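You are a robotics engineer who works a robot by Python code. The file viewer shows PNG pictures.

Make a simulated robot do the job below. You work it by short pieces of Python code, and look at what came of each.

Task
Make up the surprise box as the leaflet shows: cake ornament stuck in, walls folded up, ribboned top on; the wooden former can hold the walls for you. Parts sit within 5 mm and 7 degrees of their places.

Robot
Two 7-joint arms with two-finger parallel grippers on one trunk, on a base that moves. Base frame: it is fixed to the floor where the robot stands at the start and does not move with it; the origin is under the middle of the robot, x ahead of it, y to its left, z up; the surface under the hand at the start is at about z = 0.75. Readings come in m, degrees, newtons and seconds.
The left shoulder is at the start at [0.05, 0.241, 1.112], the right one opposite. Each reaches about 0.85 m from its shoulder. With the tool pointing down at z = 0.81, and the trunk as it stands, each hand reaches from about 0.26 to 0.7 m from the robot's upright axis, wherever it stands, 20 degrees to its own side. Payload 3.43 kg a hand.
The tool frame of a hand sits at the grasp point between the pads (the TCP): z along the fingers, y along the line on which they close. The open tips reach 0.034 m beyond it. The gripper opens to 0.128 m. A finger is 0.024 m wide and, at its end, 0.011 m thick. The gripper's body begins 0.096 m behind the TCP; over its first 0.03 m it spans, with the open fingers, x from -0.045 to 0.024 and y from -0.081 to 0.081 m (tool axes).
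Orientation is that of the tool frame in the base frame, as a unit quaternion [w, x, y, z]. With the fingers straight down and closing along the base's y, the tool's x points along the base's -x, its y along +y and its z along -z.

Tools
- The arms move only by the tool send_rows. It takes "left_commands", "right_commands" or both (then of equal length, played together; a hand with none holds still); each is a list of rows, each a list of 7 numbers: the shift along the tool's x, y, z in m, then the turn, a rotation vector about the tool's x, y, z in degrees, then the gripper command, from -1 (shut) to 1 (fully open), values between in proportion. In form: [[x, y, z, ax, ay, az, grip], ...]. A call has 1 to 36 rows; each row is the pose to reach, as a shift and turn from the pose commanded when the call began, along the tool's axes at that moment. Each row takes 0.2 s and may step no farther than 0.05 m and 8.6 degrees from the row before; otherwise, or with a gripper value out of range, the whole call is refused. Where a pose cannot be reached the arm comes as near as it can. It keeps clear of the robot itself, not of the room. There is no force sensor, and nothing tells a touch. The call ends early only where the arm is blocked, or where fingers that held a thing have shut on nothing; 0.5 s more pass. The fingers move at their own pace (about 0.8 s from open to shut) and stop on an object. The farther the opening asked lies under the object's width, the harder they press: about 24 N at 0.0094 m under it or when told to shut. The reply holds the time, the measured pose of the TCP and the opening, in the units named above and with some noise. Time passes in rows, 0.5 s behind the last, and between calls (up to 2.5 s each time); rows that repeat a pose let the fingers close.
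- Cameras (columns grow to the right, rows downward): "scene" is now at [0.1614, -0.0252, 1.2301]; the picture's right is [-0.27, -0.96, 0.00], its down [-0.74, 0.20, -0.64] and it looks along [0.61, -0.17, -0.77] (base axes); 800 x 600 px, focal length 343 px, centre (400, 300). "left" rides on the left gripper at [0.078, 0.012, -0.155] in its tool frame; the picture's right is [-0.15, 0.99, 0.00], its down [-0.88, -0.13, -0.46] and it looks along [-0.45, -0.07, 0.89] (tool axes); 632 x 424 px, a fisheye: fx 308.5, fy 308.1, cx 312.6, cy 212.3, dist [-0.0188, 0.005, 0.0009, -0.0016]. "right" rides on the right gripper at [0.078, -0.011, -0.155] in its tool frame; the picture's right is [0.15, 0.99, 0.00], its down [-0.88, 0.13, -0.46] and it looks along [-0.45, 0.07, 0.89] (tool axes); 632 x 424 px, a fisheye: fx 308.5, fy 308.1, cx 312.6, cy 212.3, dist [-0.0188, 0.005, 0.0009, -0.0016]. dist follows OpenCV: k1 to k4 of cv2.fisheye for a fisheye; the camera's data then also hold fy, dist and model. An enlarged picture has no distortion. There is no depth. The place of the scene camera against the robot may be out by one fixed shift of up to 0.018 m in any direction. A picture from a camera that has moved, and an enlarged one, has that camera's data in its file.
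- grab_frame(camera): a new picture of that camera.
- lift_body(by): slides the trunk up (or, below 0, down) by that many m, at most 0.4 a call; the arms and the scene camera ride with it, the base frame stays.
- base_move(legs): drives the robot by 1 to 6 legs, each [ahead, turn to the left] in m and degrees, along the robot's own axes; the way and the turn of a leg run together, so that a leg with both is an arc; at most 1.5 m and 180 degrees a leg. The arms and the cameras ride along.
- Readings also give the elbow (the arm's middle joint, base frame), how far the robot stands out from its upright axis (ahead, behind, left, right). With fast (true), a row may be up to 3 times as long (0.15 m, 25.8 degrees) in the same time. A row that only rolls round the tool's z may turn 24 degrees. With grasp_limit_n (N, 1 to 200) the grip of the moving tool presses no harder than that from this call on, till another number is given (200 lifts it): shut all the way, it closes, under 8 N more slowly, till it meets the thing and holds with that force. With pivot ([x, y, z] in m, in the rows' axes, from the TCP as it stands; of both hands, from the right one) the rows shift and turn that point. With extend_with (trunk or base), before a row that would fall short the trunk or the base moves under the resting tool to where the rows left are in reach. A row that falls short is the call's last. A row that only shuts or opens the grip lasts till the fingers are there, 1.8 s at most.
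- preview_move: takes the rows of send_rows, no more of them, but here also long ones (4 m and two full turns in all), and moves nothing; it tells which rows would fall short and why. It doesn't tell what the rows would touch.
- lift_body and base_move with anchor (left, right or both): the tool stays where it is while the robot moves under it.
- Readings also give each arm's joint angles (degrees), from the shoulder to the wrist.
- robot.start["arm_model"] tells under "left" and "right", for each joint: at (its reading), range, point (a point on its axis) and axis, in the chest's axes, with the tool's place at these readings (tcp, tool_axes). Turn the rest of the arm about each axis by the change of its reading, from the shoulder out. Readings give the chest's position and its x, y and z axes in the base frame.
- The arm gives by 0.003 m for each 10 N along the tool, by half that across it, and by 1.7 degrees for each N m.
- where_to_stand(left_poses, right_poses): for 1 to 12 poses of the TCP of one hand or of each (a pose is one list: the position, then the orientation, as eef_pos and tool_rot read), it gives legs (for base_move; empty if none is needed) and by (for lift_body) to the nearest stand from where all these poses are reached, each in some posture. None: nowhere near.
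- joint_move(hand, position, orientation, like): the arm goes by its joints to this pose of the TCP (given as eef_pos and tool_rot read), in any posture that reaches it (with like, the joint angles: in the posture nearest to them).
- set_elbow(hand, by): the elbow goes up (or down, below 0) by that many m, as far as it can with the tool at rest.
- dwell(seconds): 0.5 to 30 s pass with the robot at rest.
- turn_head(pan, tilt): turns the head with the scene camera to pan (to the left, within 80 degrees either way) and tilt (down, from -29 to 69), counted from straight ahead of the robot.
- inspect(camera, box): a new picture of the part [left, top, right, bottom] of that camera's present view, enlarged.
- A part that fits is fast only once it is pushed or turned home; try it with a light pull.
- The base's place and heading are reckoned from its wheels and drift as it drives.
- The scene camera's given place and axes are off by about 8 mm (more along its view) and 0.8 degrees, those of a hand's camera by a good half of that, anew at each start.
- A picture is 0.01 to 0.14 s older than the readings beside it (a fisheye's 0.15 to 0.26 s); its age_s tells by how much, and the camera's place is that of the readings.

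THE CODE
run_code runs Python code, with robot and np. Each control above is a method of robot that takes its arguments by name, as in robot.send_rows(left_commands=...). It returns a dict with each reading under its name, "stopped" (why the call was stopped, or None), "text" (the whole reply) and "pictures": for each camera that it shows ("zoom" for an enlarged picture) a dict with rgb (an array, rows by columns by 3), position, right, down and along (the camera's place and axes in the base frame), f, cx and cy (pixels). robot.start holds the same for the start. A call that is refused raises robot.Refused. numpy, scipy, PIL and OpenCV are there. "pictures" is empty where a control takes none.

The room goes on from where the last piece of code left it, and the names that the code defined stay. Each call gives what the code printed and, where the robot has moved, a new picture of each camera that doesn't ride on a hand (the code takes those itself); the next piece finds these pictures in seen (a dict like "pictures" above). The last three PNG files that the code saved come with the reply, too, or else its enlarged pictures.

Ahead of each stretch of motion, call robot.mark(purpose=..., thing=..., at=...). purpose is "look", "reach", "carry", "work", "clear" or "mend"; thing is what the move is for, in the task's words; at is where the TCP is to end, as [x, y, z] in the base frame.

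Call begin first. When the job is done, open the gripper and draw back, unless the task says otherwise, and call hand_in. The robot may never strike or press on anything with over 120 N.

Request:
begin()

```text
The code runs in /workdir/runs/start0.
t: 0.0
left_eef_pos: [0.4353, 0.0737, 1.0739]
left_tool_rot: [0.0, -0.001, 1.0, 0.0]
left_width: 0.1281
left_joint angles: [114.7, 22.2, -86.3, 88.6, -67.0, 103.0, -110.1]
left_elbow: [0.3188, 0.3418, 1.2359]
right_eef_pos: [0.3906, -0.2016, 1.0622]
right_tool_rot: [0.0, 0.002, 1.0, 0.001]
right_width: 0.1281
right_joint angles: [101.4, 45.0, -68.5, 108.1, -71.6, 114.9, -111.0]
right_elbow: [0.2739, -0.447, 1.1673]
trunk travel left (down, up): [-0.283, 0.118]
robot x, y, heading: [0.0024, 0.0025, -0.2]
stands out: [0.48, 0.28, 0.4, 0.516]
chest position: [-0.0004, 0.0001, 1.1122]
chest axes: [[1.0, 0.0, 0.0], [0.0, 1.0, 0.0], [0.0, 0.0, 1.0]]
head pan, tilt: [-15.4, 50.4]
at 0 s; pictures: scene
```

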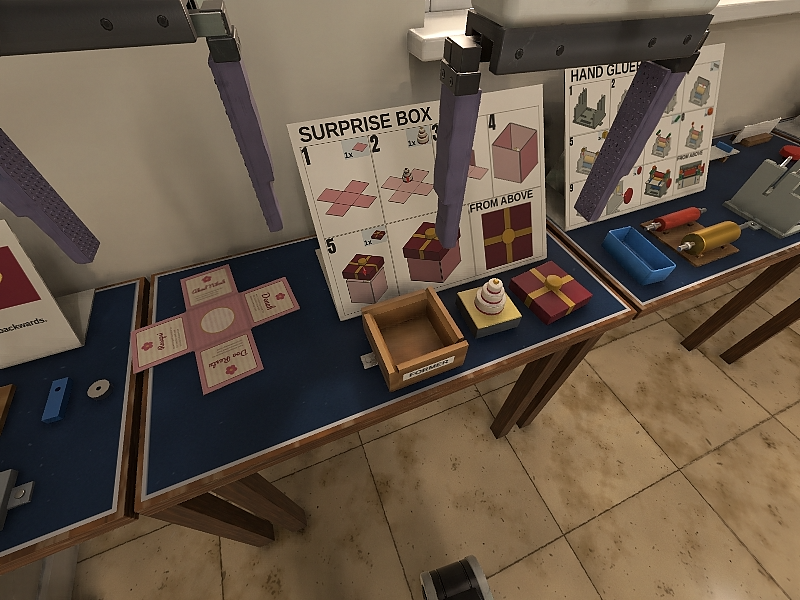

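```python
print(robot.start.keys())
print(robot.start['arm_model'])
p=robot.start['pictures']['scene']; print({k:v for k,v in p.items() if k!='rgb'})
r=robot.inspect(camera='scene',box=[280,80,560,330])
r=robot.inspect(camera='scene',box=[120,250,320,400])
r=robot.inspect(camera='scene',box=[350,240,600,410])
```

```text
dict_keys(['stopped', 'text', 't', 'left_eef_pos', 'left_tool_rot', 'left_width', 'left_joint angles', 'left_elbow', 'right_eef_pos', 'right_tool_rot', 'right_width', 'right_joint angles', 'right_elbow', 'trunk travel left (down, up)', 'robot x, y, heading', 'stands out', 'chest position', 'chest axes', 'head pan, tilt', 'pictures', 'arm_model'])
{'left': {'at': [114.68, 22.22, -86.32, 88.64, -66.97, 102.96, -110.07], 'range': [[-66.0, 170.0], [-23.0, 147.0], [-147.0, 147.0], [2.0, 144.0], [-164.0, 164.0], [-115.0, 115.0], [-172.0, 172.0]], 'point': [[0.05, 0.1767, 0.0], [0.05, 0.2411, 0.0], [0.1282, 0.2763, 0.036], [0.3171, 0.3399, 0.1242], [0.366, 0.2601, 0.1534], [0.4345, 0.0735, 0.1993], [0.4345, 0.0735, 0.1443]], 'axis': [[0.0, -1.0, 0.0], [-0.4176, 0.0, 0.9086], [-0.8411, -0.3781, -0.3866], [0.4388, -0.0594, -0.8966], [-0.3359, 0.9146, -0.225], [0.9387, 0.3448, 0.0002], [-0.0005, 0.0006, 1.0]], 'slides': [False, False, False, False, False, False, False], 'tcp': [0.4346, 0.0734, -0.0367], 'tool_axes': [[-1.0, -0.0018, -0.0005], [-0.0018, 1.0, -0.0006], [0.0005, -0.0006, -1.0]]}, 'right': {'at': [101.45, 44.98, -68.46, 108.14, -71.58, 114.92, -111.0], 'range': [[-66.0, 170.0], [-23.0, 147.0], [-147.0, 147.0], [2.0, 144.0], [-164.0, 164.0], [-115.0, 115.0], [-172.0, 172.0]], 'point': [[0.05, -0.1768, 0.0], [0.05, -0.2412, 0.0], [0.1145, -0.3069, 0.0131], [0.2763, -0.4471, 0.0533], [0.3245, -0.3753, 0.0996], [0.3913, -0.2029, 0.1857], [0.3913, -0.2028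, 0.1307]], 'axis': [[0.0, -1.0, 0.0], [0.1984, 0.0, -0.9801], [0.6933, -0.7069, 0.1404], [-0.439, -0.2597, 0.8601], [0.3273, 0.8453, 0.4223], [-0.9326, 0.3609, 0.0004], [0.0, 0.0011, -1.0]], 'slides': [False, False, False, False, False, False, False], 'tcp': [0.3913, -0.2026, -0.0503], 'tool_axes': [[-1.0, 0.0028, 0.0], [0.0028, 1.0, 0.0011], [0.0, 0.0011, -1.0]]}}
{'position': array([ 0.1614, -0.0252,  1.2301]), 'right': array([-0.2653, -0.9642,  0.    ]), 'down': array([-0.7429,  0.2044, -0.6374]), 'along': array([ 0.6145, -0.1691, -0.7706]), 'f': 343.1, 'cx': 400.0, 'cy': 300.0, 'age_s': 0.037}
at 0 s; pictures: 002_zoom.png, 003_zoom.png, 004_zoom.png
```

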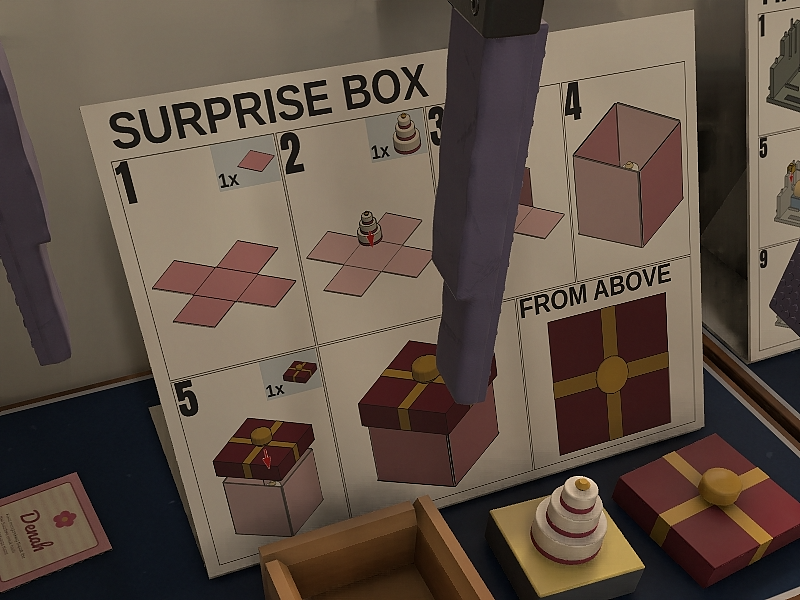

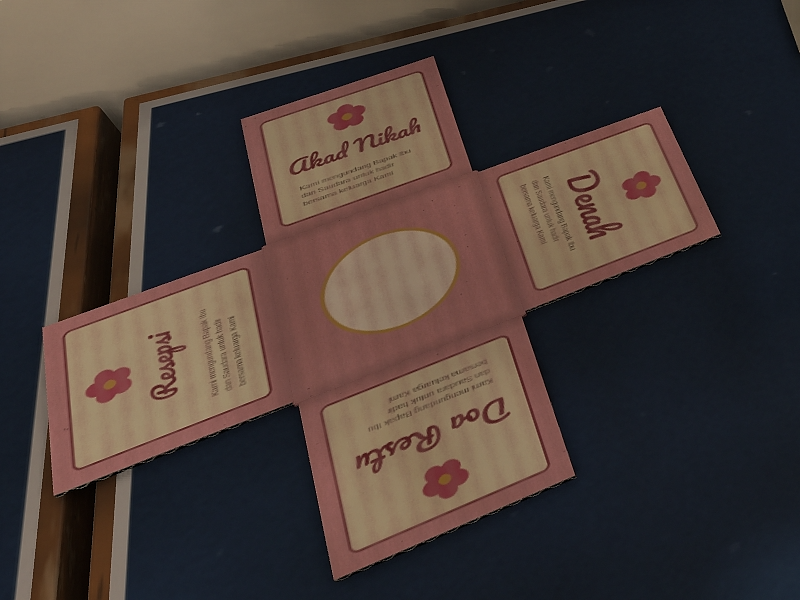

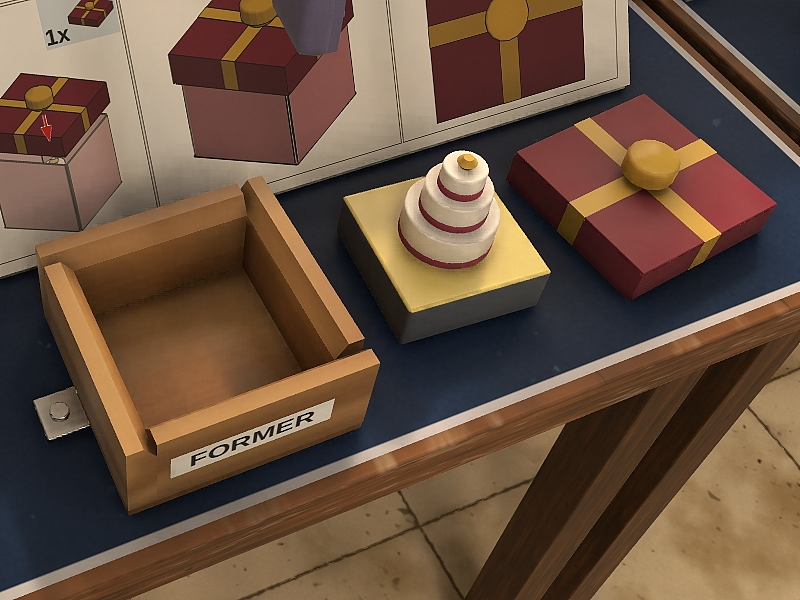

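```python
from PIL import Image
def save(p,n): Image.fromarray(np.asarray(p['rgb']).astype(np.uint8)).save(n)
S0=robot.grab_frame(camera='scene')['pictures']['scene']
L0=robot.grab_frame(camera='left')['pictures']['left']
R0=robot.grab_frame(camera='right')['pictures']['right']
for p in (L0,R0): print({k:v for k,v in p.items() if k!='rgb'})
save(L0,'L0.png');save(R0,'R0.png')
```

```text
{'position': array([0.3575, 0.0837, 1.2298]), 'right': array([1.455e-01, 9.894e-01, 2.000e-04]), 'down': array([ 0.8809, -0.1297,  0.4553]), 'along': array([ 0.4505, -0.0661, -0.8904]), 'f': 308.5, 'cx': 312.6, 'cy': 212.3, 'fy': 308.1, 'dist': array([-0.0188,  0.005 ,  0.0009, -0.0016]), 'model': 'fisheye', 'age_s': 0.174}
{'position': array([ 0.3133, -0.2139,  1.2172]), 'right': array([-1.446e-01,  9.895e-01,  6.000e-04]), 'down': array([0.8808, 0.1284, 0.4558]), 'along': array([ 0.4509,  0.0663, -0.8902]), 'f': 308.5, 'cx': 312.6, 'cy': 212.3, 'fy': 308.1, 'dist': array([-0.0188,  0.005 ,  0.0009, -0.0016]), 'model': 'fisheye', 'age_s': 0.207}
at 0 s; pictures: L0.png, R0.png
```

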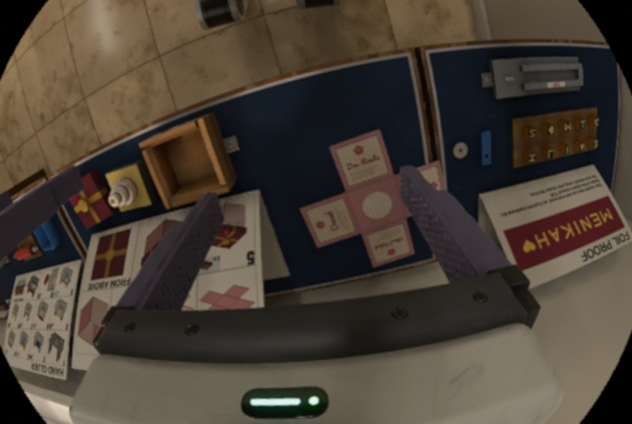

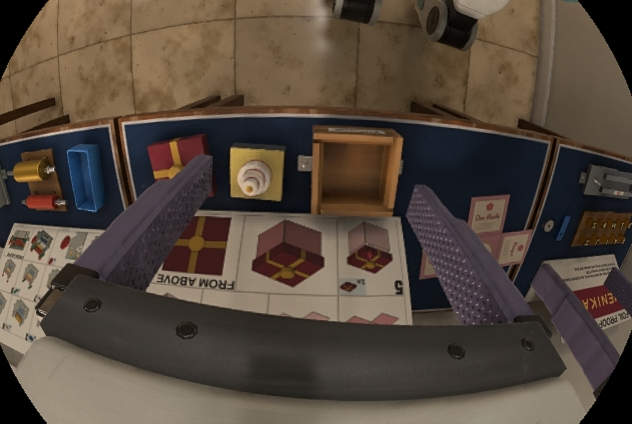

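```python
def zoom(cam,box,name=None):
    p=robot.inspect(camera=cam,box=box)['pictures']['zoom']
    if name: save(p,name)
    return p
Rz_former=zoom('right',[290,110,425,225],'Rz_former.png')
Rz_cake=zoom('right',[140,120,300,220],'Rz_cake.png')
Lz_blank=zoom('left',[285,120,465,280],'Lz_blank.png')
for p in (Rz_former,Rz_cake,Lz_blank): print(p['rgb'].shape,{k:v for k,v in p.items() if k!='rgb'})
```

```text
(632, 632, 3) {'position': array([ 0.3133, -0.2139,  1.2172]), 'right': array([-1.446e-01,  9.895e-01,  6.000e-04]), 'down': array([0.8808, 0.1284, 0.4558]), 'along': array([ 0.4509,  0.0663, -0.8902]), 'f': 1329.5, 'cx': 101.4, 'cy': 528.8, 'age_s': 0.207}
(632, 632, 3) {'position': array([ 0.3133, -0.2139,  1.2172]), 'right': array([-1.446e-01,  9.895e-01,  6.000e-04]), 'down': array([0.8808, 0.1284, 0.4558]), 'along': array([ 0.4509,  0.0663, -0.8902]), 'f': 1028.8, 'cx': 673.6, 'cy': 481.7, 'age_s': 0.207}
(632, 632, 3) {'position': array([0.3575, 0.0837, 1.2298]), 'right': array([1.455e-01, 9.894e-01, 2.000e-04]), 'down': array([ 0.8809, -0.1297,  0.4553]), 'along': array([ 0.4505, -0.0661, -0.8904]), 'f': 966.2, 'cx': 89.2, 'cy': 361.8, 'age_s': 0.174}
at 0 s; pictures: Rz_former.png, Rz_cake.png, Lz_blank.png
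```

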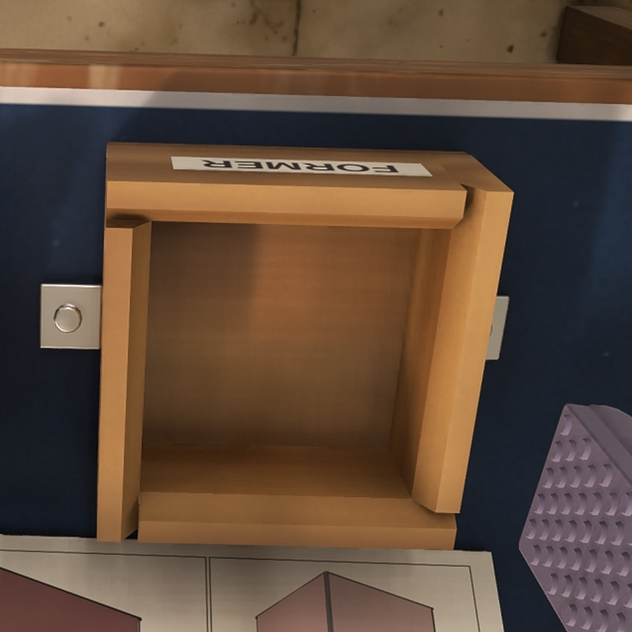

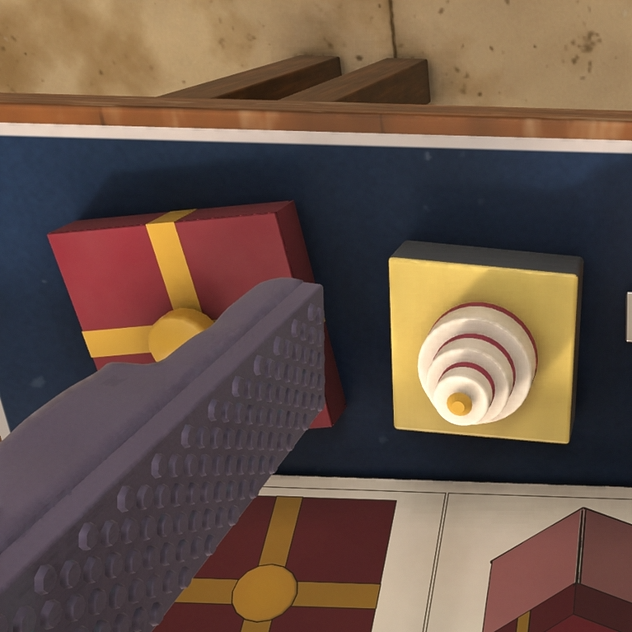

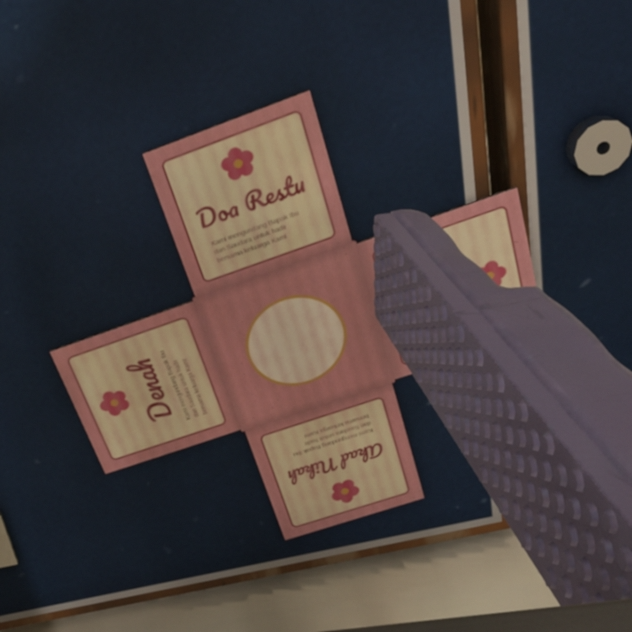

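```python
Sz_former=zoom('scene',[350,280,483,400],'Sz_former.png')
Sz_cake=zoom('scene',[450,245,600,350],'Sz_cake.png')
Sz_blank=zoom('scene',[120,250,320,400],'Sz_blank.png')
for p in (Sz_former,Sz_cake,Sz_blank): print(p['rgb'].shape,{k:v for k,v in p.items() if k!='rgb'})
```

```text
(600, 800, 3) {'position': array([ 0.1614, -0.0252,  1.2301]), 'right': array([-0.2653, -0.9642,  0.    ]), 'down': array([-0.7429,  0.2044, -0.6374]), 'along': array([ 0.6145, -0.1691, -0.7706]), 'f': 1715.6, 'cx': 317.5, 'cy': 100.0, 'age_s': 0.037}
(600, 800, 3) {'position': array([ 0.1614, -0.0252,  1.2301]), 'right': array([-0.2653, -0.9642,  0.    ]), 'down': array([-0.7429,  0.2044, -0.6374]), 'along': array([ 0.6145, -0.1691, -0.7706]), 'f': 1830.0, 'cx': -266.7, 'cy': 313.3, 'age_s': 0.037}
(600, 800, 3) {'position': array([ 0.1614, -0.0252,  1.2301]), 'right': array([-0.2653, -0.9642,  0.    ]), 'down': array([-0.7429,  0.2044, -0.6374]), 'along': array([ 0.6145, -0.1691, -0.7706]), 'f': 1372.5, 'cx': 1120.0, 'cy': 200.0, 'age_s': 0.037}
at 0 s; pictures: Sz_former.png, Sz_cake.png, Sz_blank.png
```

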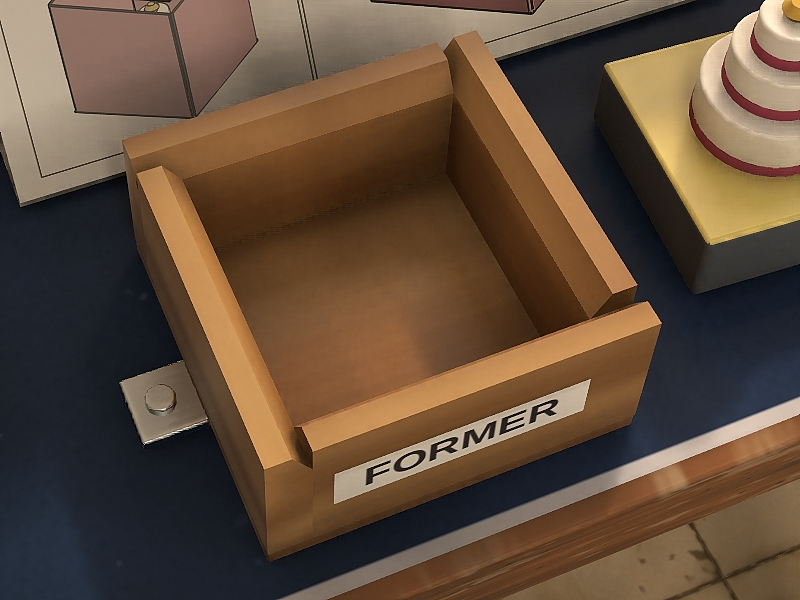

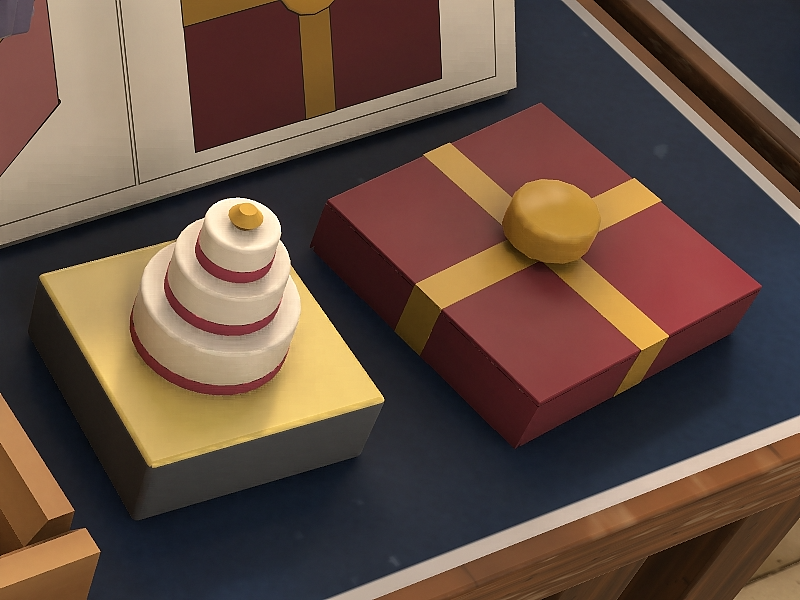

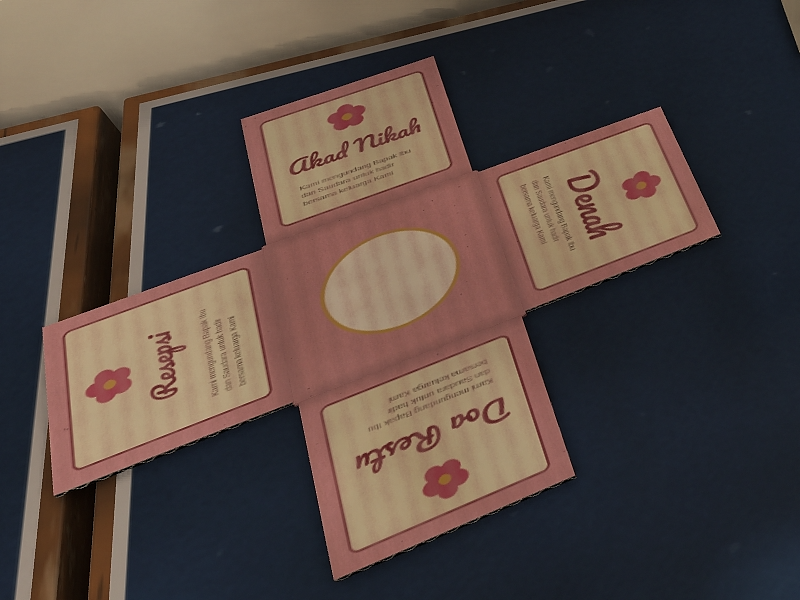

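```python
Lz_former=zoom('left',[130,105,245,215],'Lz_former.png')
Lz_cake=zoom('left',[60,150,166,235],'Lz_cake.png')
Rz_blank=zoom('right',[415,180,545,300],'Rz_blank.png')
```

```text
at 0 s; pictures: Lz_former.png, Lz_cake.png, Rz_blank.png
```

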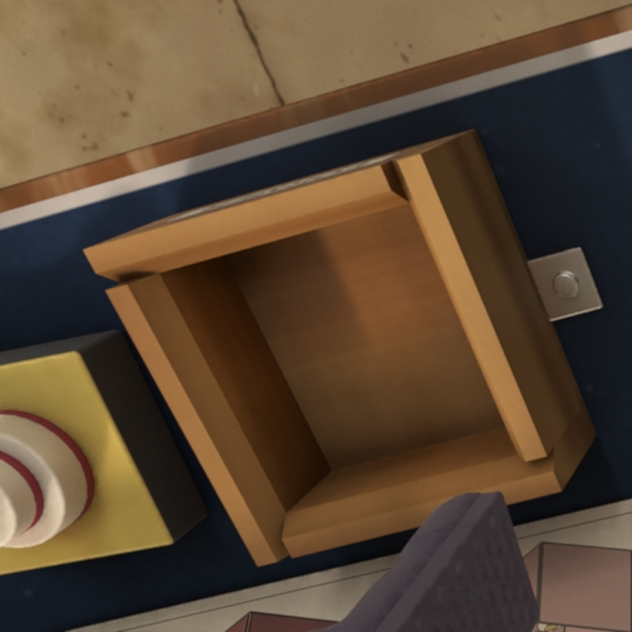

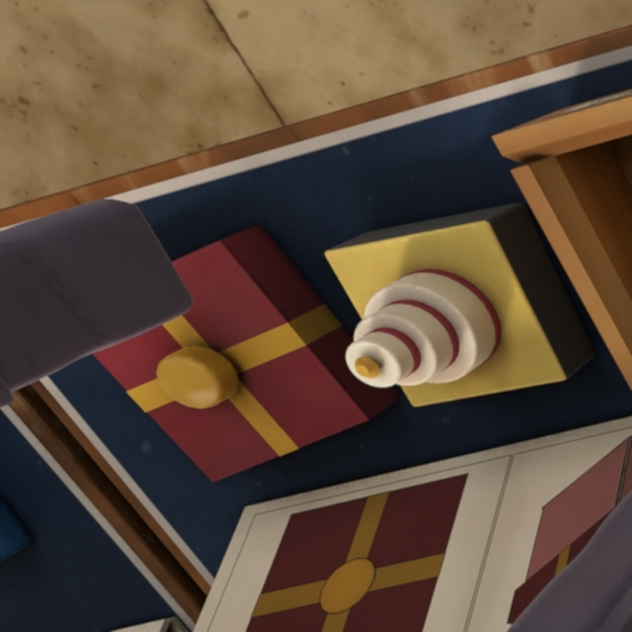

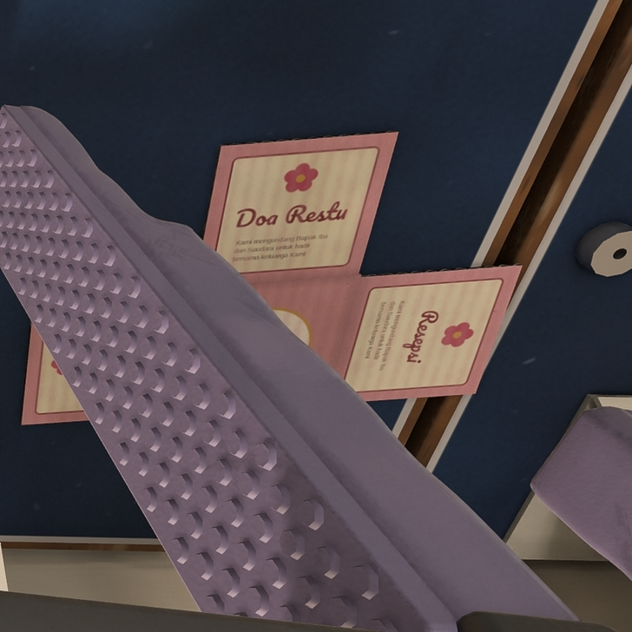

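```python
from scipy.spatial.transform import Rotation as Rot
from scipy.optimize import least_squares
np.set_printoptions(precision=4,suppress=True,linewidth=160)
def camR(p):
    M=np.array([p['right'],p['down'],p['along']]).T
    U,_,Vt=np.linalg.svd(M); return U@Vt
CORR={'scene':np.zeros(6),'left':np.zeros(6),'right':np.zeros(6)}
def pose(p,c):
    R=camR(p); return np.array(p['position'])+R@c[:3], R@Rot.from_rotvec(c[3:]).as_matrix()
def proj(p,X,c=None):
    if c is None: c=CORR[p['cam']]
    o,R=pose(p,c); v=(np.asarray(X)-o)@R
    if p.get('model')=='fisheye':
        r=np.hypot(v[...,0],v[...,1]); th=np.arctan2(r,v[...,2]); k=p['dist']
        td=th*(1+k[0]*th**2+k[1]*th**4+k[2]*th**6+k[3]*th**8)
        return np.stack([p['cx']+p['f']*td*v[...,0]/r,p['cy']+p['fy']*td*v[...,1]/r],-1)
    return np.stack([p['cx']+p['f']*v[...,0]/v[...,2],p['cy']+p['f']*v[...,1]/v[...,2]],-1)
def ray(p,uv,c=None):
    if c is None: c=CORR[p['cam']]
    o,R=pose(p,c); d=R@np.array([(uv[0]-p['cx'])/p['f'],(uv[1]-p['cy'])/p['f'],1]); return o,d/np.linalg.norm(d)
def onz(p,uv,z):
    o,d=ray(p,uv); return o+d*(z-o[2])/d[2]
def tri(obs):
    A=np.zeros((3,3));b=np.zeros(3)
    for p,uv in obs:
        o,d=ray(p,uv); M=np.eye(3)-np.outer(d,d); A+=M;b+=M@o
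    return np.linalg.solve(A,b)
for p in (S0,Sz_former,Sz_cake,Sz_blank): p['cam']='scene'
for p in (L0,Lz_former,Lz_cake,Lz_blank): p['cam']='left'
for p in (R0,Rz_former,Rz_cake,Rz_blank): p['cam']='right'
def zoom(cam,box,name=None):
    p=robot.inspect(camera=cam,box=[int(round(b)) for b in box])['pictures']['zoom']; p['cam']=cam
    if name: save(p,name)
    return p
def grab(cam,name=None):
    p=robot.grab_frame(camera=cam)['pictures'][cam]; p['cam']=cam
    if name: save(p,name)
    return p
SF,RF,LF,SC,RC,LC,SB,RB,LB=Sz_former,Rz_former,Lz_former,Sz_cake,Rz_cake,Lz_cake,Sz_blank,Rz_blank,Lz_blank
OBS={
'f_nr':[(SF,(661,322)),(RF,(106,181)),(LF,(84,249))],
'f_nl':[(SF,(264,467)),(RF,(513,192)),(LF,(420,153))],
'f_fl':[(SF,(123,141)),(RF,(455,549)),(LF,(560,491))],
'f_fr':[(SF,(475,31)),(RF,(97,540)),(LF,(258,566))],
'f_nl_b':[(SF,(270,560)),(RF,(466,153)),(LF,(474,129))],
'f_nr_b':[(SF,(632,423)),(RF,(107,143))],
'br_f':[(SF,(120,381)),(LF,(603,308)),(RF,(499,359))],
'br_n':[(SF,(143,444)),(LF,(581,248)),(RF,(509,296))],
'f_floor_fr':[(SF,(447,173)),(LF,(331,469))],
'st_nr':[(SC,(384,400)),(RC,(389,258)),(LC,(325,252))],
'st_nl':[(SC,(152,466)),(RC,(578,274)),(LC,(487,221))],
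'st_fl':[(SC,(40,276)),(RC,(569,443)),(LC,(565,379))],
'st_fr':[(RC,(393,428)),(LC,(414,406))],
'cake_top':[(SC,(246,210)),(RC,(457,406)),(LC,(363,368))],
'lid_nl':[(SC,(541,403)),(RC,(276,211)),(LC,(222,241))],
'lid_nr':[(SC,(761,287)),(RC,(48,235))],
'lid_fl':[(SC,(328,200)),(LC,(367,419)),(RC,(331,426))],
'lid_fr':[(SC,(541,103)),(LC,(213,481))],
'lid_nl_b':[(SC,(518,447)),(RC,(293,201)),(LC,(259,227))],
'b_doa_l':[(SB,(334,578)),(LB,(310,91)),(RB,(398,132))],
'b_doa_r':[(SB,(575,475)),(LB,(143,154)),(RB,(220,146))],
'b_den_n':[(SB,(720,234)),(LB,(50,352))],
'b_den_f':[(SB,(661,106)),(LB,(106,473)),(RB,(22,424))],
'b_ak_r':[(SB,(433,56)),(LB,(286,540))],
'b_ak_l':[(SB,(242,119)),(LB,(424,497))],
'b_re_n':[(SB,(54,494)),(LB,(517,188)),(RB,(521,265))],
'b_re_f':[(SB,(43,327)),(RB,(474,393))],
'fl_doa':[(SB,(445,479)),(LB,(238,163)),(RB,(301,178))],
'fl_den':[(SB,(642,185)),(LB,(115,402))],
'fl_ak':[(SB,(346,116)),(LB,(345,491))],
'fl_re':[(SB,(109,384)),(RB,(457,334)),(LB,(493,272))],
}
def BA(OBS,extra=None,verbose=True):
    names=list(OBS); X0=np.array([tri(OBS[n]) for n in names]); cams=['scene','left','right']
    sig={'scene':np.array([.008,.008,.012]+[np.radians(.6)]*3),'left':np.array([.003,.003,.004]+[np.radians(.35)]*3)}; sig['right']=sig['left']
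    def res(x):
        C={c:x[6*i:6*i+6] for i,c in enumerate(cams)}; X=x[18:].reshape(-1,3); r=[]
        for n,Xn in zip(names,X):
            for p,uv in OBS[n]: r+=list((proj(p,Xn,C[p['cam']])-uv)/1.5)
        for c in cams: r+=list(C[c]/sig[c])
        if extra: r+=list(extra(dict(zip(names,X)),C))
        return np.array(r)
    s=least_squares(res,np.r_[np.concatenate([CORR[c] for c in cams]),X0.ravel()],x_scale=0.001)
    for i,c in enumerate(cams): CORR[c]=s.x[6*i:6*i+6]; print(c,CORR[c][:3],np.degrees(CORR[c][3:]))
    P=dict(zip(names,s.x[18:].reshape(-1,3)))
    if verbose:
      for n in names: print(n,P[n],[round(float(np.linalg.norm(proj(p,P[n])-uv)),1) for p,uv in OBS[n]])
    return P
def extra(P,C):
    r=[]
    for g in ([n for n in P if n.startswith('b_') or n.startswith('fl_')],['f_nr','f_nl','f_fl','f_fr'],['f_nl_b','f_nr_b','lid_nl_b']):
        z=np.array([P[n][2] for n in g]); r+=list((z-z.mean())/0.0007)
    r.append((P['fl_doa'][2]-0.0025-P['f_nl_b'][2])/0.001)
    return r
P=BA(OBS,extra)
```

```text
scene [ 0.003  -0.0125  0.0182] [0.2235 0.6018 0.1817]
left [ 0.0009 -0.0019 -0.0103] [ 0.3117 -0.1897 -0.2821]
right [-0.0008 -0.0002  0.009 ] [-0.1452 -0.1668  0.1865]
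f_nr [ 0.4043 -0.2003  0.8151] [0.9, 1.1, 0.9]
f_nl [ 0.3907 -0.0815  0.8155] [0.8, 0.4, 0.5]
f_fl [ 0.5087 -0.068   0.8157] [1.4, 1.6, 1.5]
f_fr [ 0.5226 -0.1865  0.8151] [1.0, 0.7, 0.2]
f_nl_b [ 0.3907 -0.082   0.759 ] [0.6, 1.1, 0.5]
f_nr_b [ 0.4042 -0.2002  0.7587] [0.7, 0.7]
br_f [ 0.4587 -0.0521  0.7622] [0.9, 1.1, 1.0]
br_n [ 0.436  -0.0546  0.7613] [0.2, 0.9, 0.8]
f_floor_fr [ 0.5063 -0.1746  0.7644] [0.2, 0.2]
st_nr [ 0.4459 -0.3153  0.7866] [0.8, 0.8, 0.7]
st_nl [ 0.4419 -0.2373  0.7875] [0.7, 1.1, 0.8]
st_fl [ 0.5194 -0.2337  0.7874] [0.7, 0.7, 0.5]
st_fr [ 0.524  -0.3129  0.7854] [0.5, 0.6]
cake_top [ 0.4831 -0.2746  0.8433] [1.7, 1.6, 1.6]
lid_nl [ 0.435  -0.3636  0.7813] [1.2, 1.5, 1.2]
lid_nr [ 0.4579 -0.4582  0.7805] [0.4, 0.5]
lid_fl [ 0.5287 -0.3414  0.7822] [0.7, 0.6, 0.6]
lid_fr [ 0.5503 -0.4346  0.7825] [0.2, 0.2]
lid_nl_b [ 0.4351 -0.3641  0.7589] [1.2, 1.2, 1.1]
b_doa_l [0.4586 0.1755 0.7608] [0.3, 0.7, 0.7]
b_doa_r [0.478  0.0918 0.7605] [0.7, 0.5, 0.8]
b_den_n [0.5801 0.0284 0.7607] [0.5, 0.6]
b_den_f [0.6635 0.0478 0.7608] [0.8, 0.7, 0.3]
b_ak_r [0.7267 0.1503 0.7608] [0.3, 0.3]
b_ak_l [0.7067 0.2331 0.7609] [0.6, 0.6]
b_re_n [0.5218 0.2775 0.7607] [0.5, 0.9, 0.4]
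b_re_f [0.6051 0.2969 0.7607] [0.3, 0.5]
fl_doa [0.4891 0.1385 0.761 ] [0.5, 0.6, 0.4]
fl_den [0.6169 0.0592 0.7608] [0.6, 0.7]
fl_ak [0.6958 0.1871 0.7609] [0.9, 1.1]
fl_re [0.5678 0.2666 0.7607] [1.1, 0.9, 2.4]
at 0 s; pictures: none, as the robot has not moved
```

```python
def sheet(ps,name,cols=2):
    h=max(p['rgb'].shape[0] for p in ps); w=max(p['rgb'].shape[1] for p in ps); rows=(len(ps)+cols-1)//cols
    im=np.zeros((h*rows,w*cols,3),np.uint8)
    for i,p in enumerate(ps):
        a=np.asarray(p['rgb']).astype(float); a=255*(a/255)**0.7
        im[(i//cols)*h:(i//cols)*h+a.shape[0],(i%cols)*w:(i%cols)*w+a.shape[1]]=a
    Image.fromarray(im).save(name)
def Rq(q): return Rot.from_quat([q[1],q[2],q[3],q[0]]).as_matrix()
st=robot.start
for h,p in (('left',L0),('right',R0)):
    R=Rq(st[h+'_tool_rot']); t=np.array(st[h+'_eef_pos'])
    for y in (-.064,.064):
        for x in (-.012,.012):
            X=t+R@[x,y,.034]; print(h,x,y,X,proj(p,X,np.zeros(6)),proj(p,X),proj(S0,X,np.zeros(6)),proj(S0,X))
Rf1=zoom('right',[150,120,256,226]);Rf2=zoom('right',[380,150,486,256])
Lf1=zoom('left',[150,160,256,266]);Lf2=zoom('left',[370,130,476,236])
sheet([Rf1,Rf2],'rf.png');sheet([Lf1,Lf2],'lf.png')
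for p in (Rf1,Rf2,Lf1,Lf2): print(p['f'],p['cx'],p['cy'])
```

```text
left -0.012 -0.064 [0.4474 0.0097 1.0399] [228.3807 215.582 ] [231.9718 219.1457] [281.209 208.772] [266.3157 219.0884]
left 0.012 -0.064 [0.4234 0.0097 1.0399] [219.5261 184.8757] [223.7148 189.8982] [282.6985 224.5817] [267.385  236.4081]
left -0.012 0.064 [0.4472 0.1377 1.0399] [408.5961 191.4186] [404.3159 196.9527] [128.7795 232.713 ] [101.0399 245.6042]
left 0.012 0.064 [0.4232 0.1377 1.0399] [407.6651 158.5677] [403.4095 165.6892] [122.357  251.0151] [ 92.8127 265.9796]
right -0.012 -0.064 [ 0.4023 -0.2656  1.0281] [219.4249 191.3964] [217.4522 190.3281] [567.2145 200.9931] [568.452  209.9831]
right 0.012 -0.064 [ 0.3783 -0.2655  1.0281] [220.5276 158.3434] [218.3726 155.7601] [581.2355 215.1381] [583.4843 225.1921]
right -0.012 0.064 [ 0.4029 -0.1376  1.0283] [400.2544 215.9477] [405.9291 215.3081] [447.0713 221.6194] [442.6366 232.3556]
right 0.012 0.064 [ 0.3789 -0.1375  1.0283] [409.2983 185.2092] [415.4299 183.2656] [456.3144 237.7412] [452.4611 249.9013]
1498.5 910.4 537.4
1495.3 -332.9 368.6
1552.8 920.4 311.7
1511.3 -285.1 482.3
at 0 s; pictures: rf.png, lf.png
```

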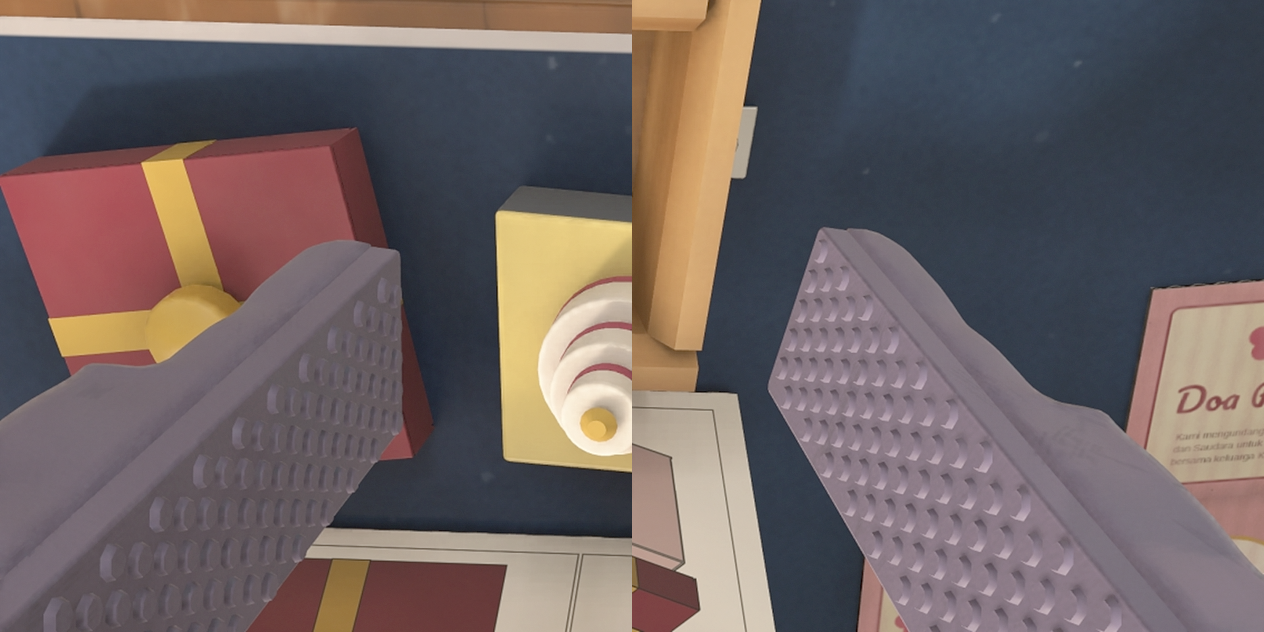

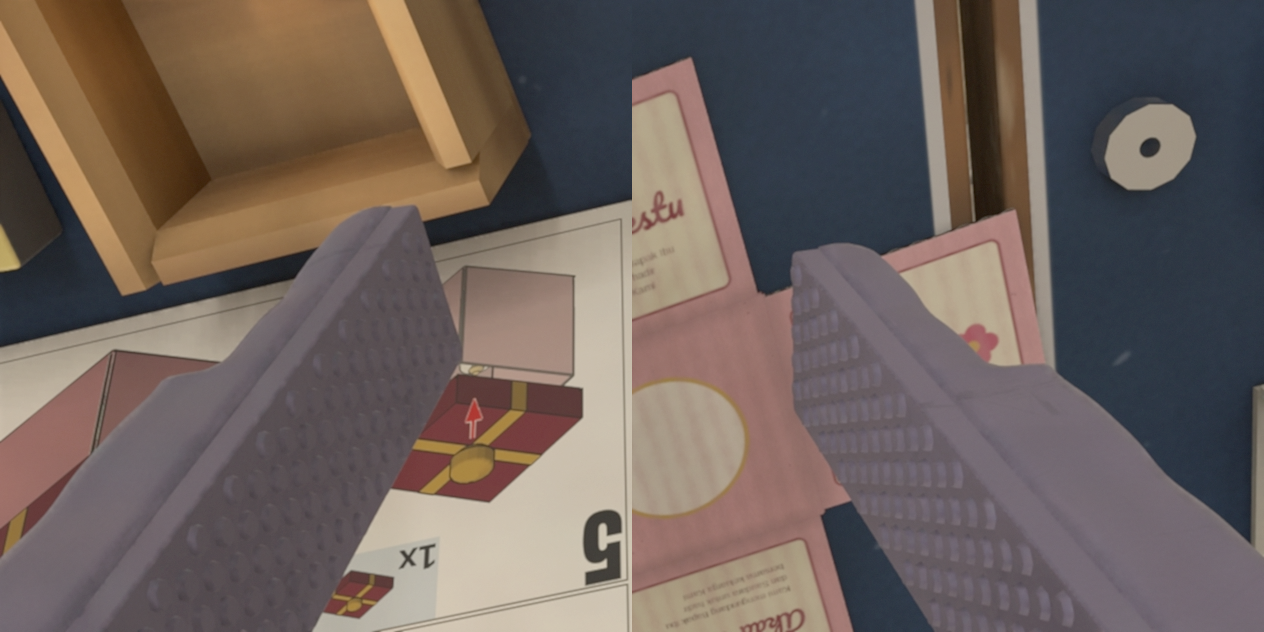

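```python
Sf1=zoom('scene',[0,180,133,280]);Sf2=zoom('scene',[200,150,333,250]);Sf3=zoom('scene',[390,165,523,265]);Sf4=zoom('scene',[540,140,673,240])
sheet([Sf1,Sf2],'sf12.png');sheet([Sf3,Sf4],'sf34.png')
Sf5=zoom('scene',[100,0,420,240]); Rf3=zoom('right',[510,240,632,400]); sheet([Sf5,Rf3],'sf5.png')
```

```text
at 0 s; pictures: sf12.png, sf34.png, sf5.png
```

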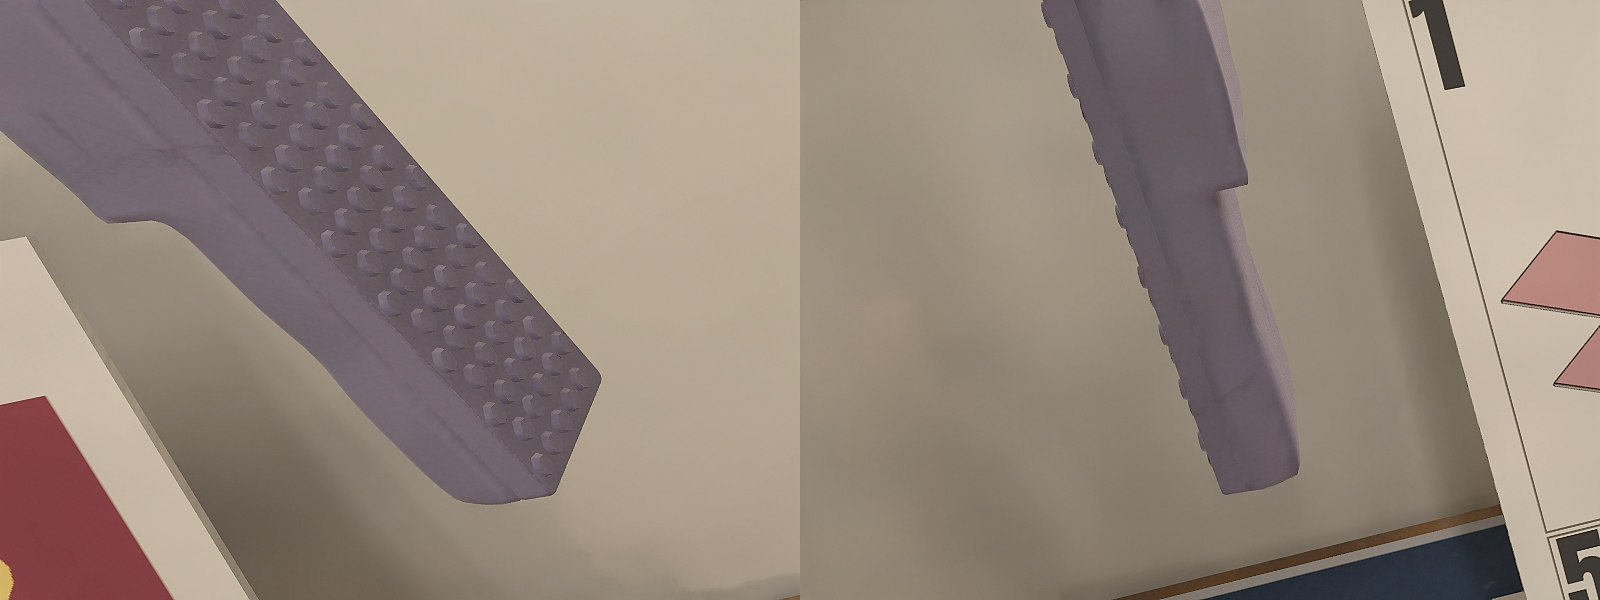

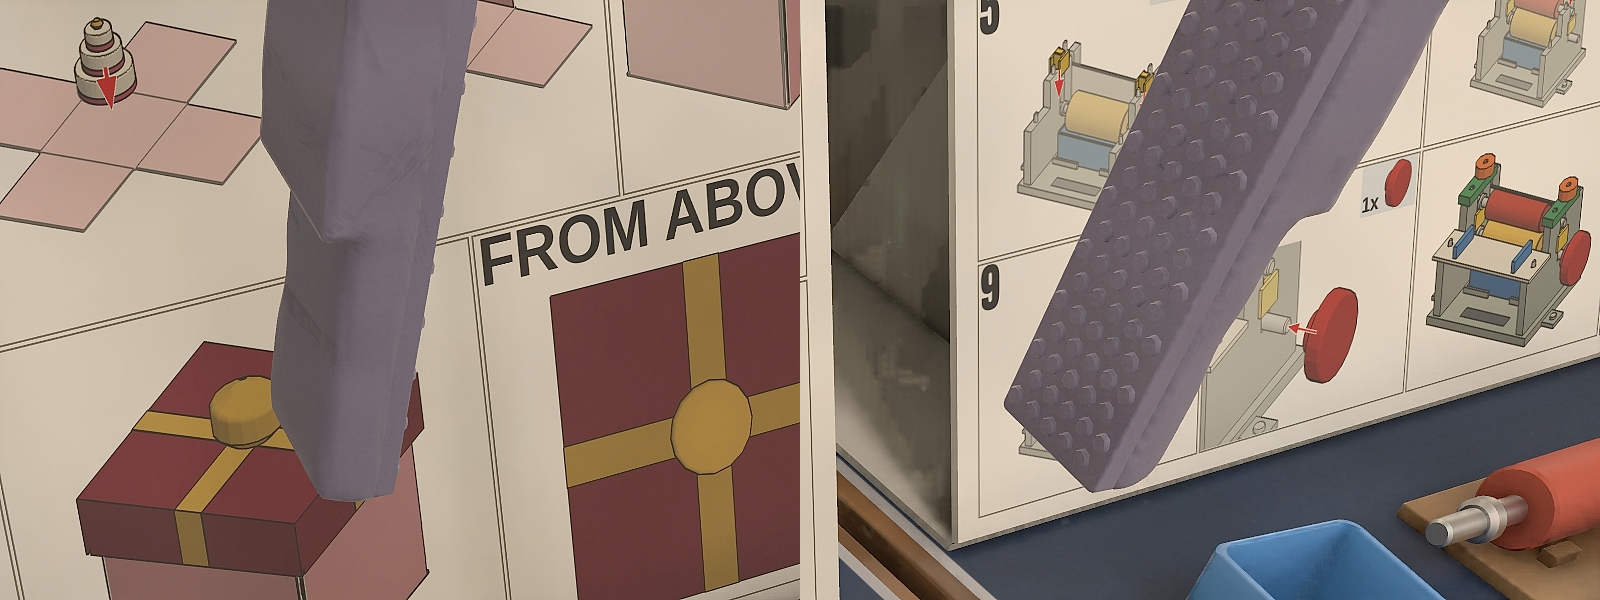

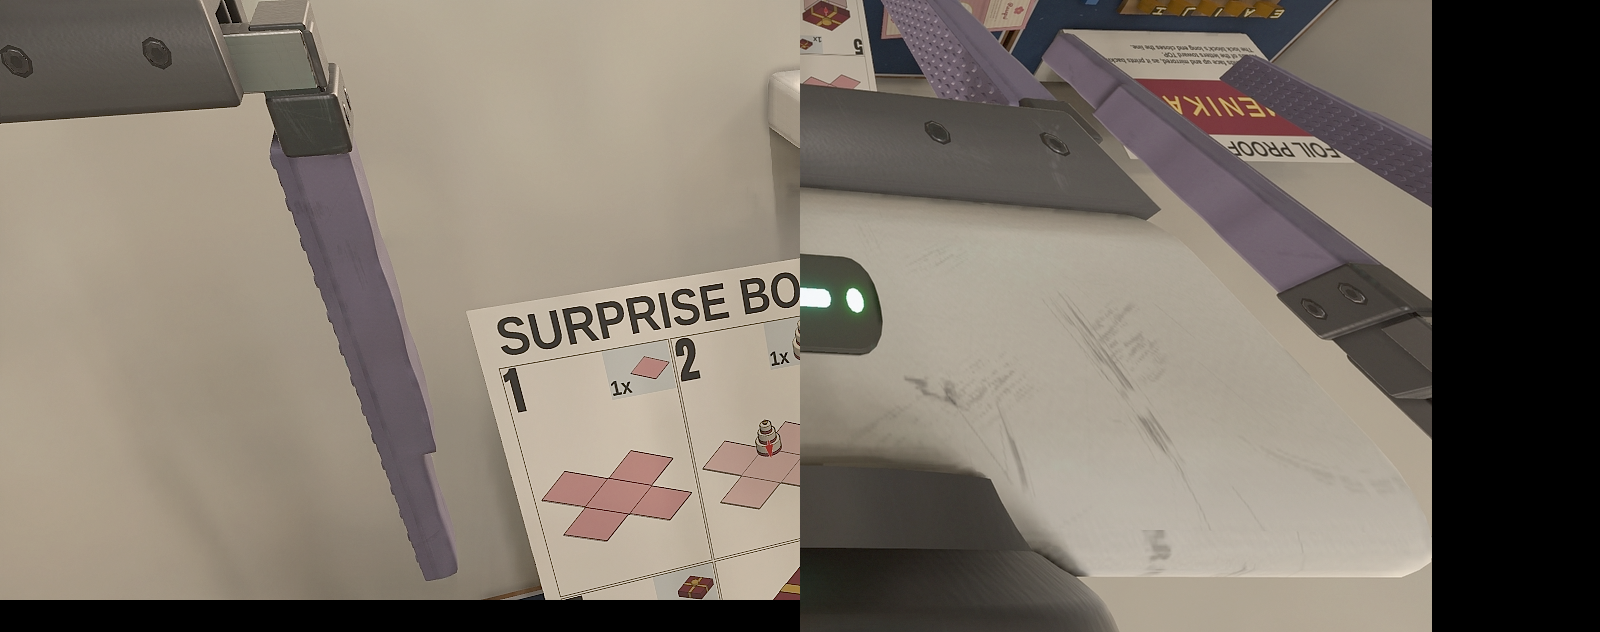

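```python
T0={'left':(np.array([0.4352,0.0729,1.0746]),Rq([0,0,1,0])),'right':(np.array([0.3911,-0.2024,1.0621]),Rq([0,0,1,0]))}
FO=[('right',1,-1,Rf1,(400,250)),('right',-1,-1,Rf1,(402,421)),('right',1,1,Rf2,(188,227)),('right',-1,1,Rf2,(136,385)),
('left',1,-1,Lf1,(416,205)),('left',-1,-1,Lf1,(463,357)),('left',1,1,Lf2,(160,252)),('left',-1,1,Lf2,(162,411)),
('left',1,1,Sf1,(554,495)),('left',-1,1,Sf1,(603,376)),('left',1,-1,Sf2,(423,496)),('right',1,1,Sf3,(393,495)),('right',1,-1,Sf4,(292,494)),('right',-1,-1,Sf4,(202,405))]
def fres(C):
    r=[]
    for h,sx,sy,p,uv in FO:
        t,R=T0[h]; r.append(proj(p,t+R@[sx*.012,sy*FY,FZ],C[p['cam']])-uv)
    return np.array(r)
def extra2(P,C): return list(extra(P,C))+list(fres(C).ravel()/5)
for FY,FZ in ((.064,.034),(.065,.034),(.066,.034)):
    P=BA(OBS,extra2,verbose=(FY==.065)); print(FY,np.round(fres(CORR),0).tolist(), P['f_nl_b'],P['fl_ak'])
```

```text
scene [ 0.0013 -0.0118  0.0216] [0.0896 0.5071 0.0967]
left [ 0.0039 -0.0031 -0.0063] [ 0.2486 -0.1725 -0.3931]
right [-0.0002 -0.0005  0.0138] [-0.1953 -0.0901  0.0873]
0.064 [[3.0, -3.0], [3.0, 8.0], [-2.0, -7.0], [-4.0, 1.0], [3.0, -4.0], [4.0, -2.0], [-1.0, -1.0], [-1.0, 3.0], [1.0, -1.0], [2.0, -5.0], [-7.0, 2.0], [8.0, -0.0], [1.0, -1.0], [-1.0, -3.0]] [ 0.3929 -0.0801  0.753 ] [0.6986 0.1908 0.7549]
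scene [ 0.0016 -0.0112  0.0202] [0.1686 0.4899 0.0894]
left [ 0.0038 -0.0031 -0.008 ] [ 0.2394 -0.1317 -0.3977]
right [-0.0001 -0.0004  0.0121] [-0.1927 -0.1234  0.0645]
f_nr [ 0.4062 -0.1992  0.81  ] [0.9, 1.2, 1.2]
f_nl [ 0.3923 -0.0796  0.8104] [1.0, 0.5, 0.8]
f_fl [ 0.511  -0.0658  0.8106] [1.4, 1.7, 1.3]
f_fr [ 0.5253 -0.185   0.81  ] [1.0, 0.7, 0.2]
f_nl_b [ 0.3924 -0.0802  0.7535] [0.8, 1.1, 0.5]
f_nr_b [ 0.4062 -0.199   0.7532] [0.7, 0.7]
br_f [ 0.4607 -0.05    0.7567] [1.0, 1.1, 1.0]
br_n [ 0.4379 -0.0525  0.7558] [0.4, 0.9, 0.8]
f_floor_fr [ 0.5089 -0.1732  0.7588] [0.1, 0.1]
st_nr [ 0.4484 -0.3147  0.7813] [0.8, 0.8, 0.8]
st_nl [ 0.4442 -0.2363  0.7821] [0.7, 1.1, 0.8]
st_fl [ 0.5221 -0.2325  0.7821] [0.8, 0.8, 0.6]
st_fr [ 0.527  -0.3122  0.7802] [0.5, 0.6]
cake_top [ 0.4856 -0.2737  0.8384] [1.8, 1.7, 1.7]
lid_nl [ 0.4376 -0.3633  0.7759] [1.1, 1.5, 1.1]
lid_nr [ 0.461  -0.4588  0.7746] [0.3, 0.3]
lid_fl [ 0.5317 -0.3408  0.7767] [0.9, 0.7, 0.8]
lid_fr [ 0.5535 -0.4343  0.7774] [0.2, 0.2]
lid_nl_b [ 0.4377 -0.3639  0.7533] [1.1, 1.1, 1.1]
b_doa_l [0.4602 0.1791 0.7552] [0.3, 0.6, 0.7]
b_doa_r [0.4799 0.0949 0.7549] [0.6, 0.5, 0.8]
b_den_n [0.5827 0.0314 0.7551] [0.5, 0.6]
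b_den_f [0.6667 0.0511 0.7552] [0.7, 0.6, 0.2]
b_ak_r [0.7301 0.1544 0.7552] [0.1, 0.2]
b_ak_l [0.7098 0.2377 0.7552] [0.4, 0.4]
b_re_n [0.5236 0.2819 0.7551] [0.4, 0.8, 0.4]
b_re_f [0.6073 0.3017 0.7551] [0.3, 0.4]
fl_doa [0.4909 0.142  0.7554] [0.4, 0.5, 0.5]
fl_den [0.6197 0.0624 0.7551] [0.5, 0.7]
fl_ak [0.6989 0.1914 0.7553] [0.8, 0.9]
fl_re [0.5699 0.2711 0.7551] [1.2, 0.9, 2.5]
0.065 [[-0.0, -2.0], [0.0, 7.0], [1.0, -5.0], [-1.0, 1.0], [-0.0, -3.0], [0.0, -2.0], [3.0, -1.0], [2.0, 2.0], [1.0, 0.0], [2.0, -3.0], [4.0, 2.0], [-2.0, 1.0], [0.0, -1.0], [-2.0, -3.0]] [ 0.3924 -0.0802  0.7535] [0.6989 0.1914 0.7553]
scene [ 0.0019 -0.0106  0.0188] [0.2471 0.4741 0.0824]
left [ 0.0037 -0.003  -0.0097] [ 0.2305 -0.0917 -0.4017]
right [ 0.     -0.0002  0.0104] [-0.1892 -0.1571  0.0425]
0.066 [[-3.0, -2.0], [-3.0, 5.0], [4.0, -4.0], [2.0, 1.0], [-4.0, -2.0], [-3.0, -1.0], [7.0, -0.0], [6.0, 2.0], [1.0, 1.0], [2.0, -2.0], [14.0, 1.0], [-12.0, 3.0], [-1.0, -0.0], [-2.0, -2.0]] [ 0.3919 -0.0802  0.7539] [0.6991 0.192  0.7557]
at 0 s; pictures: none, as the robot has not moved
```

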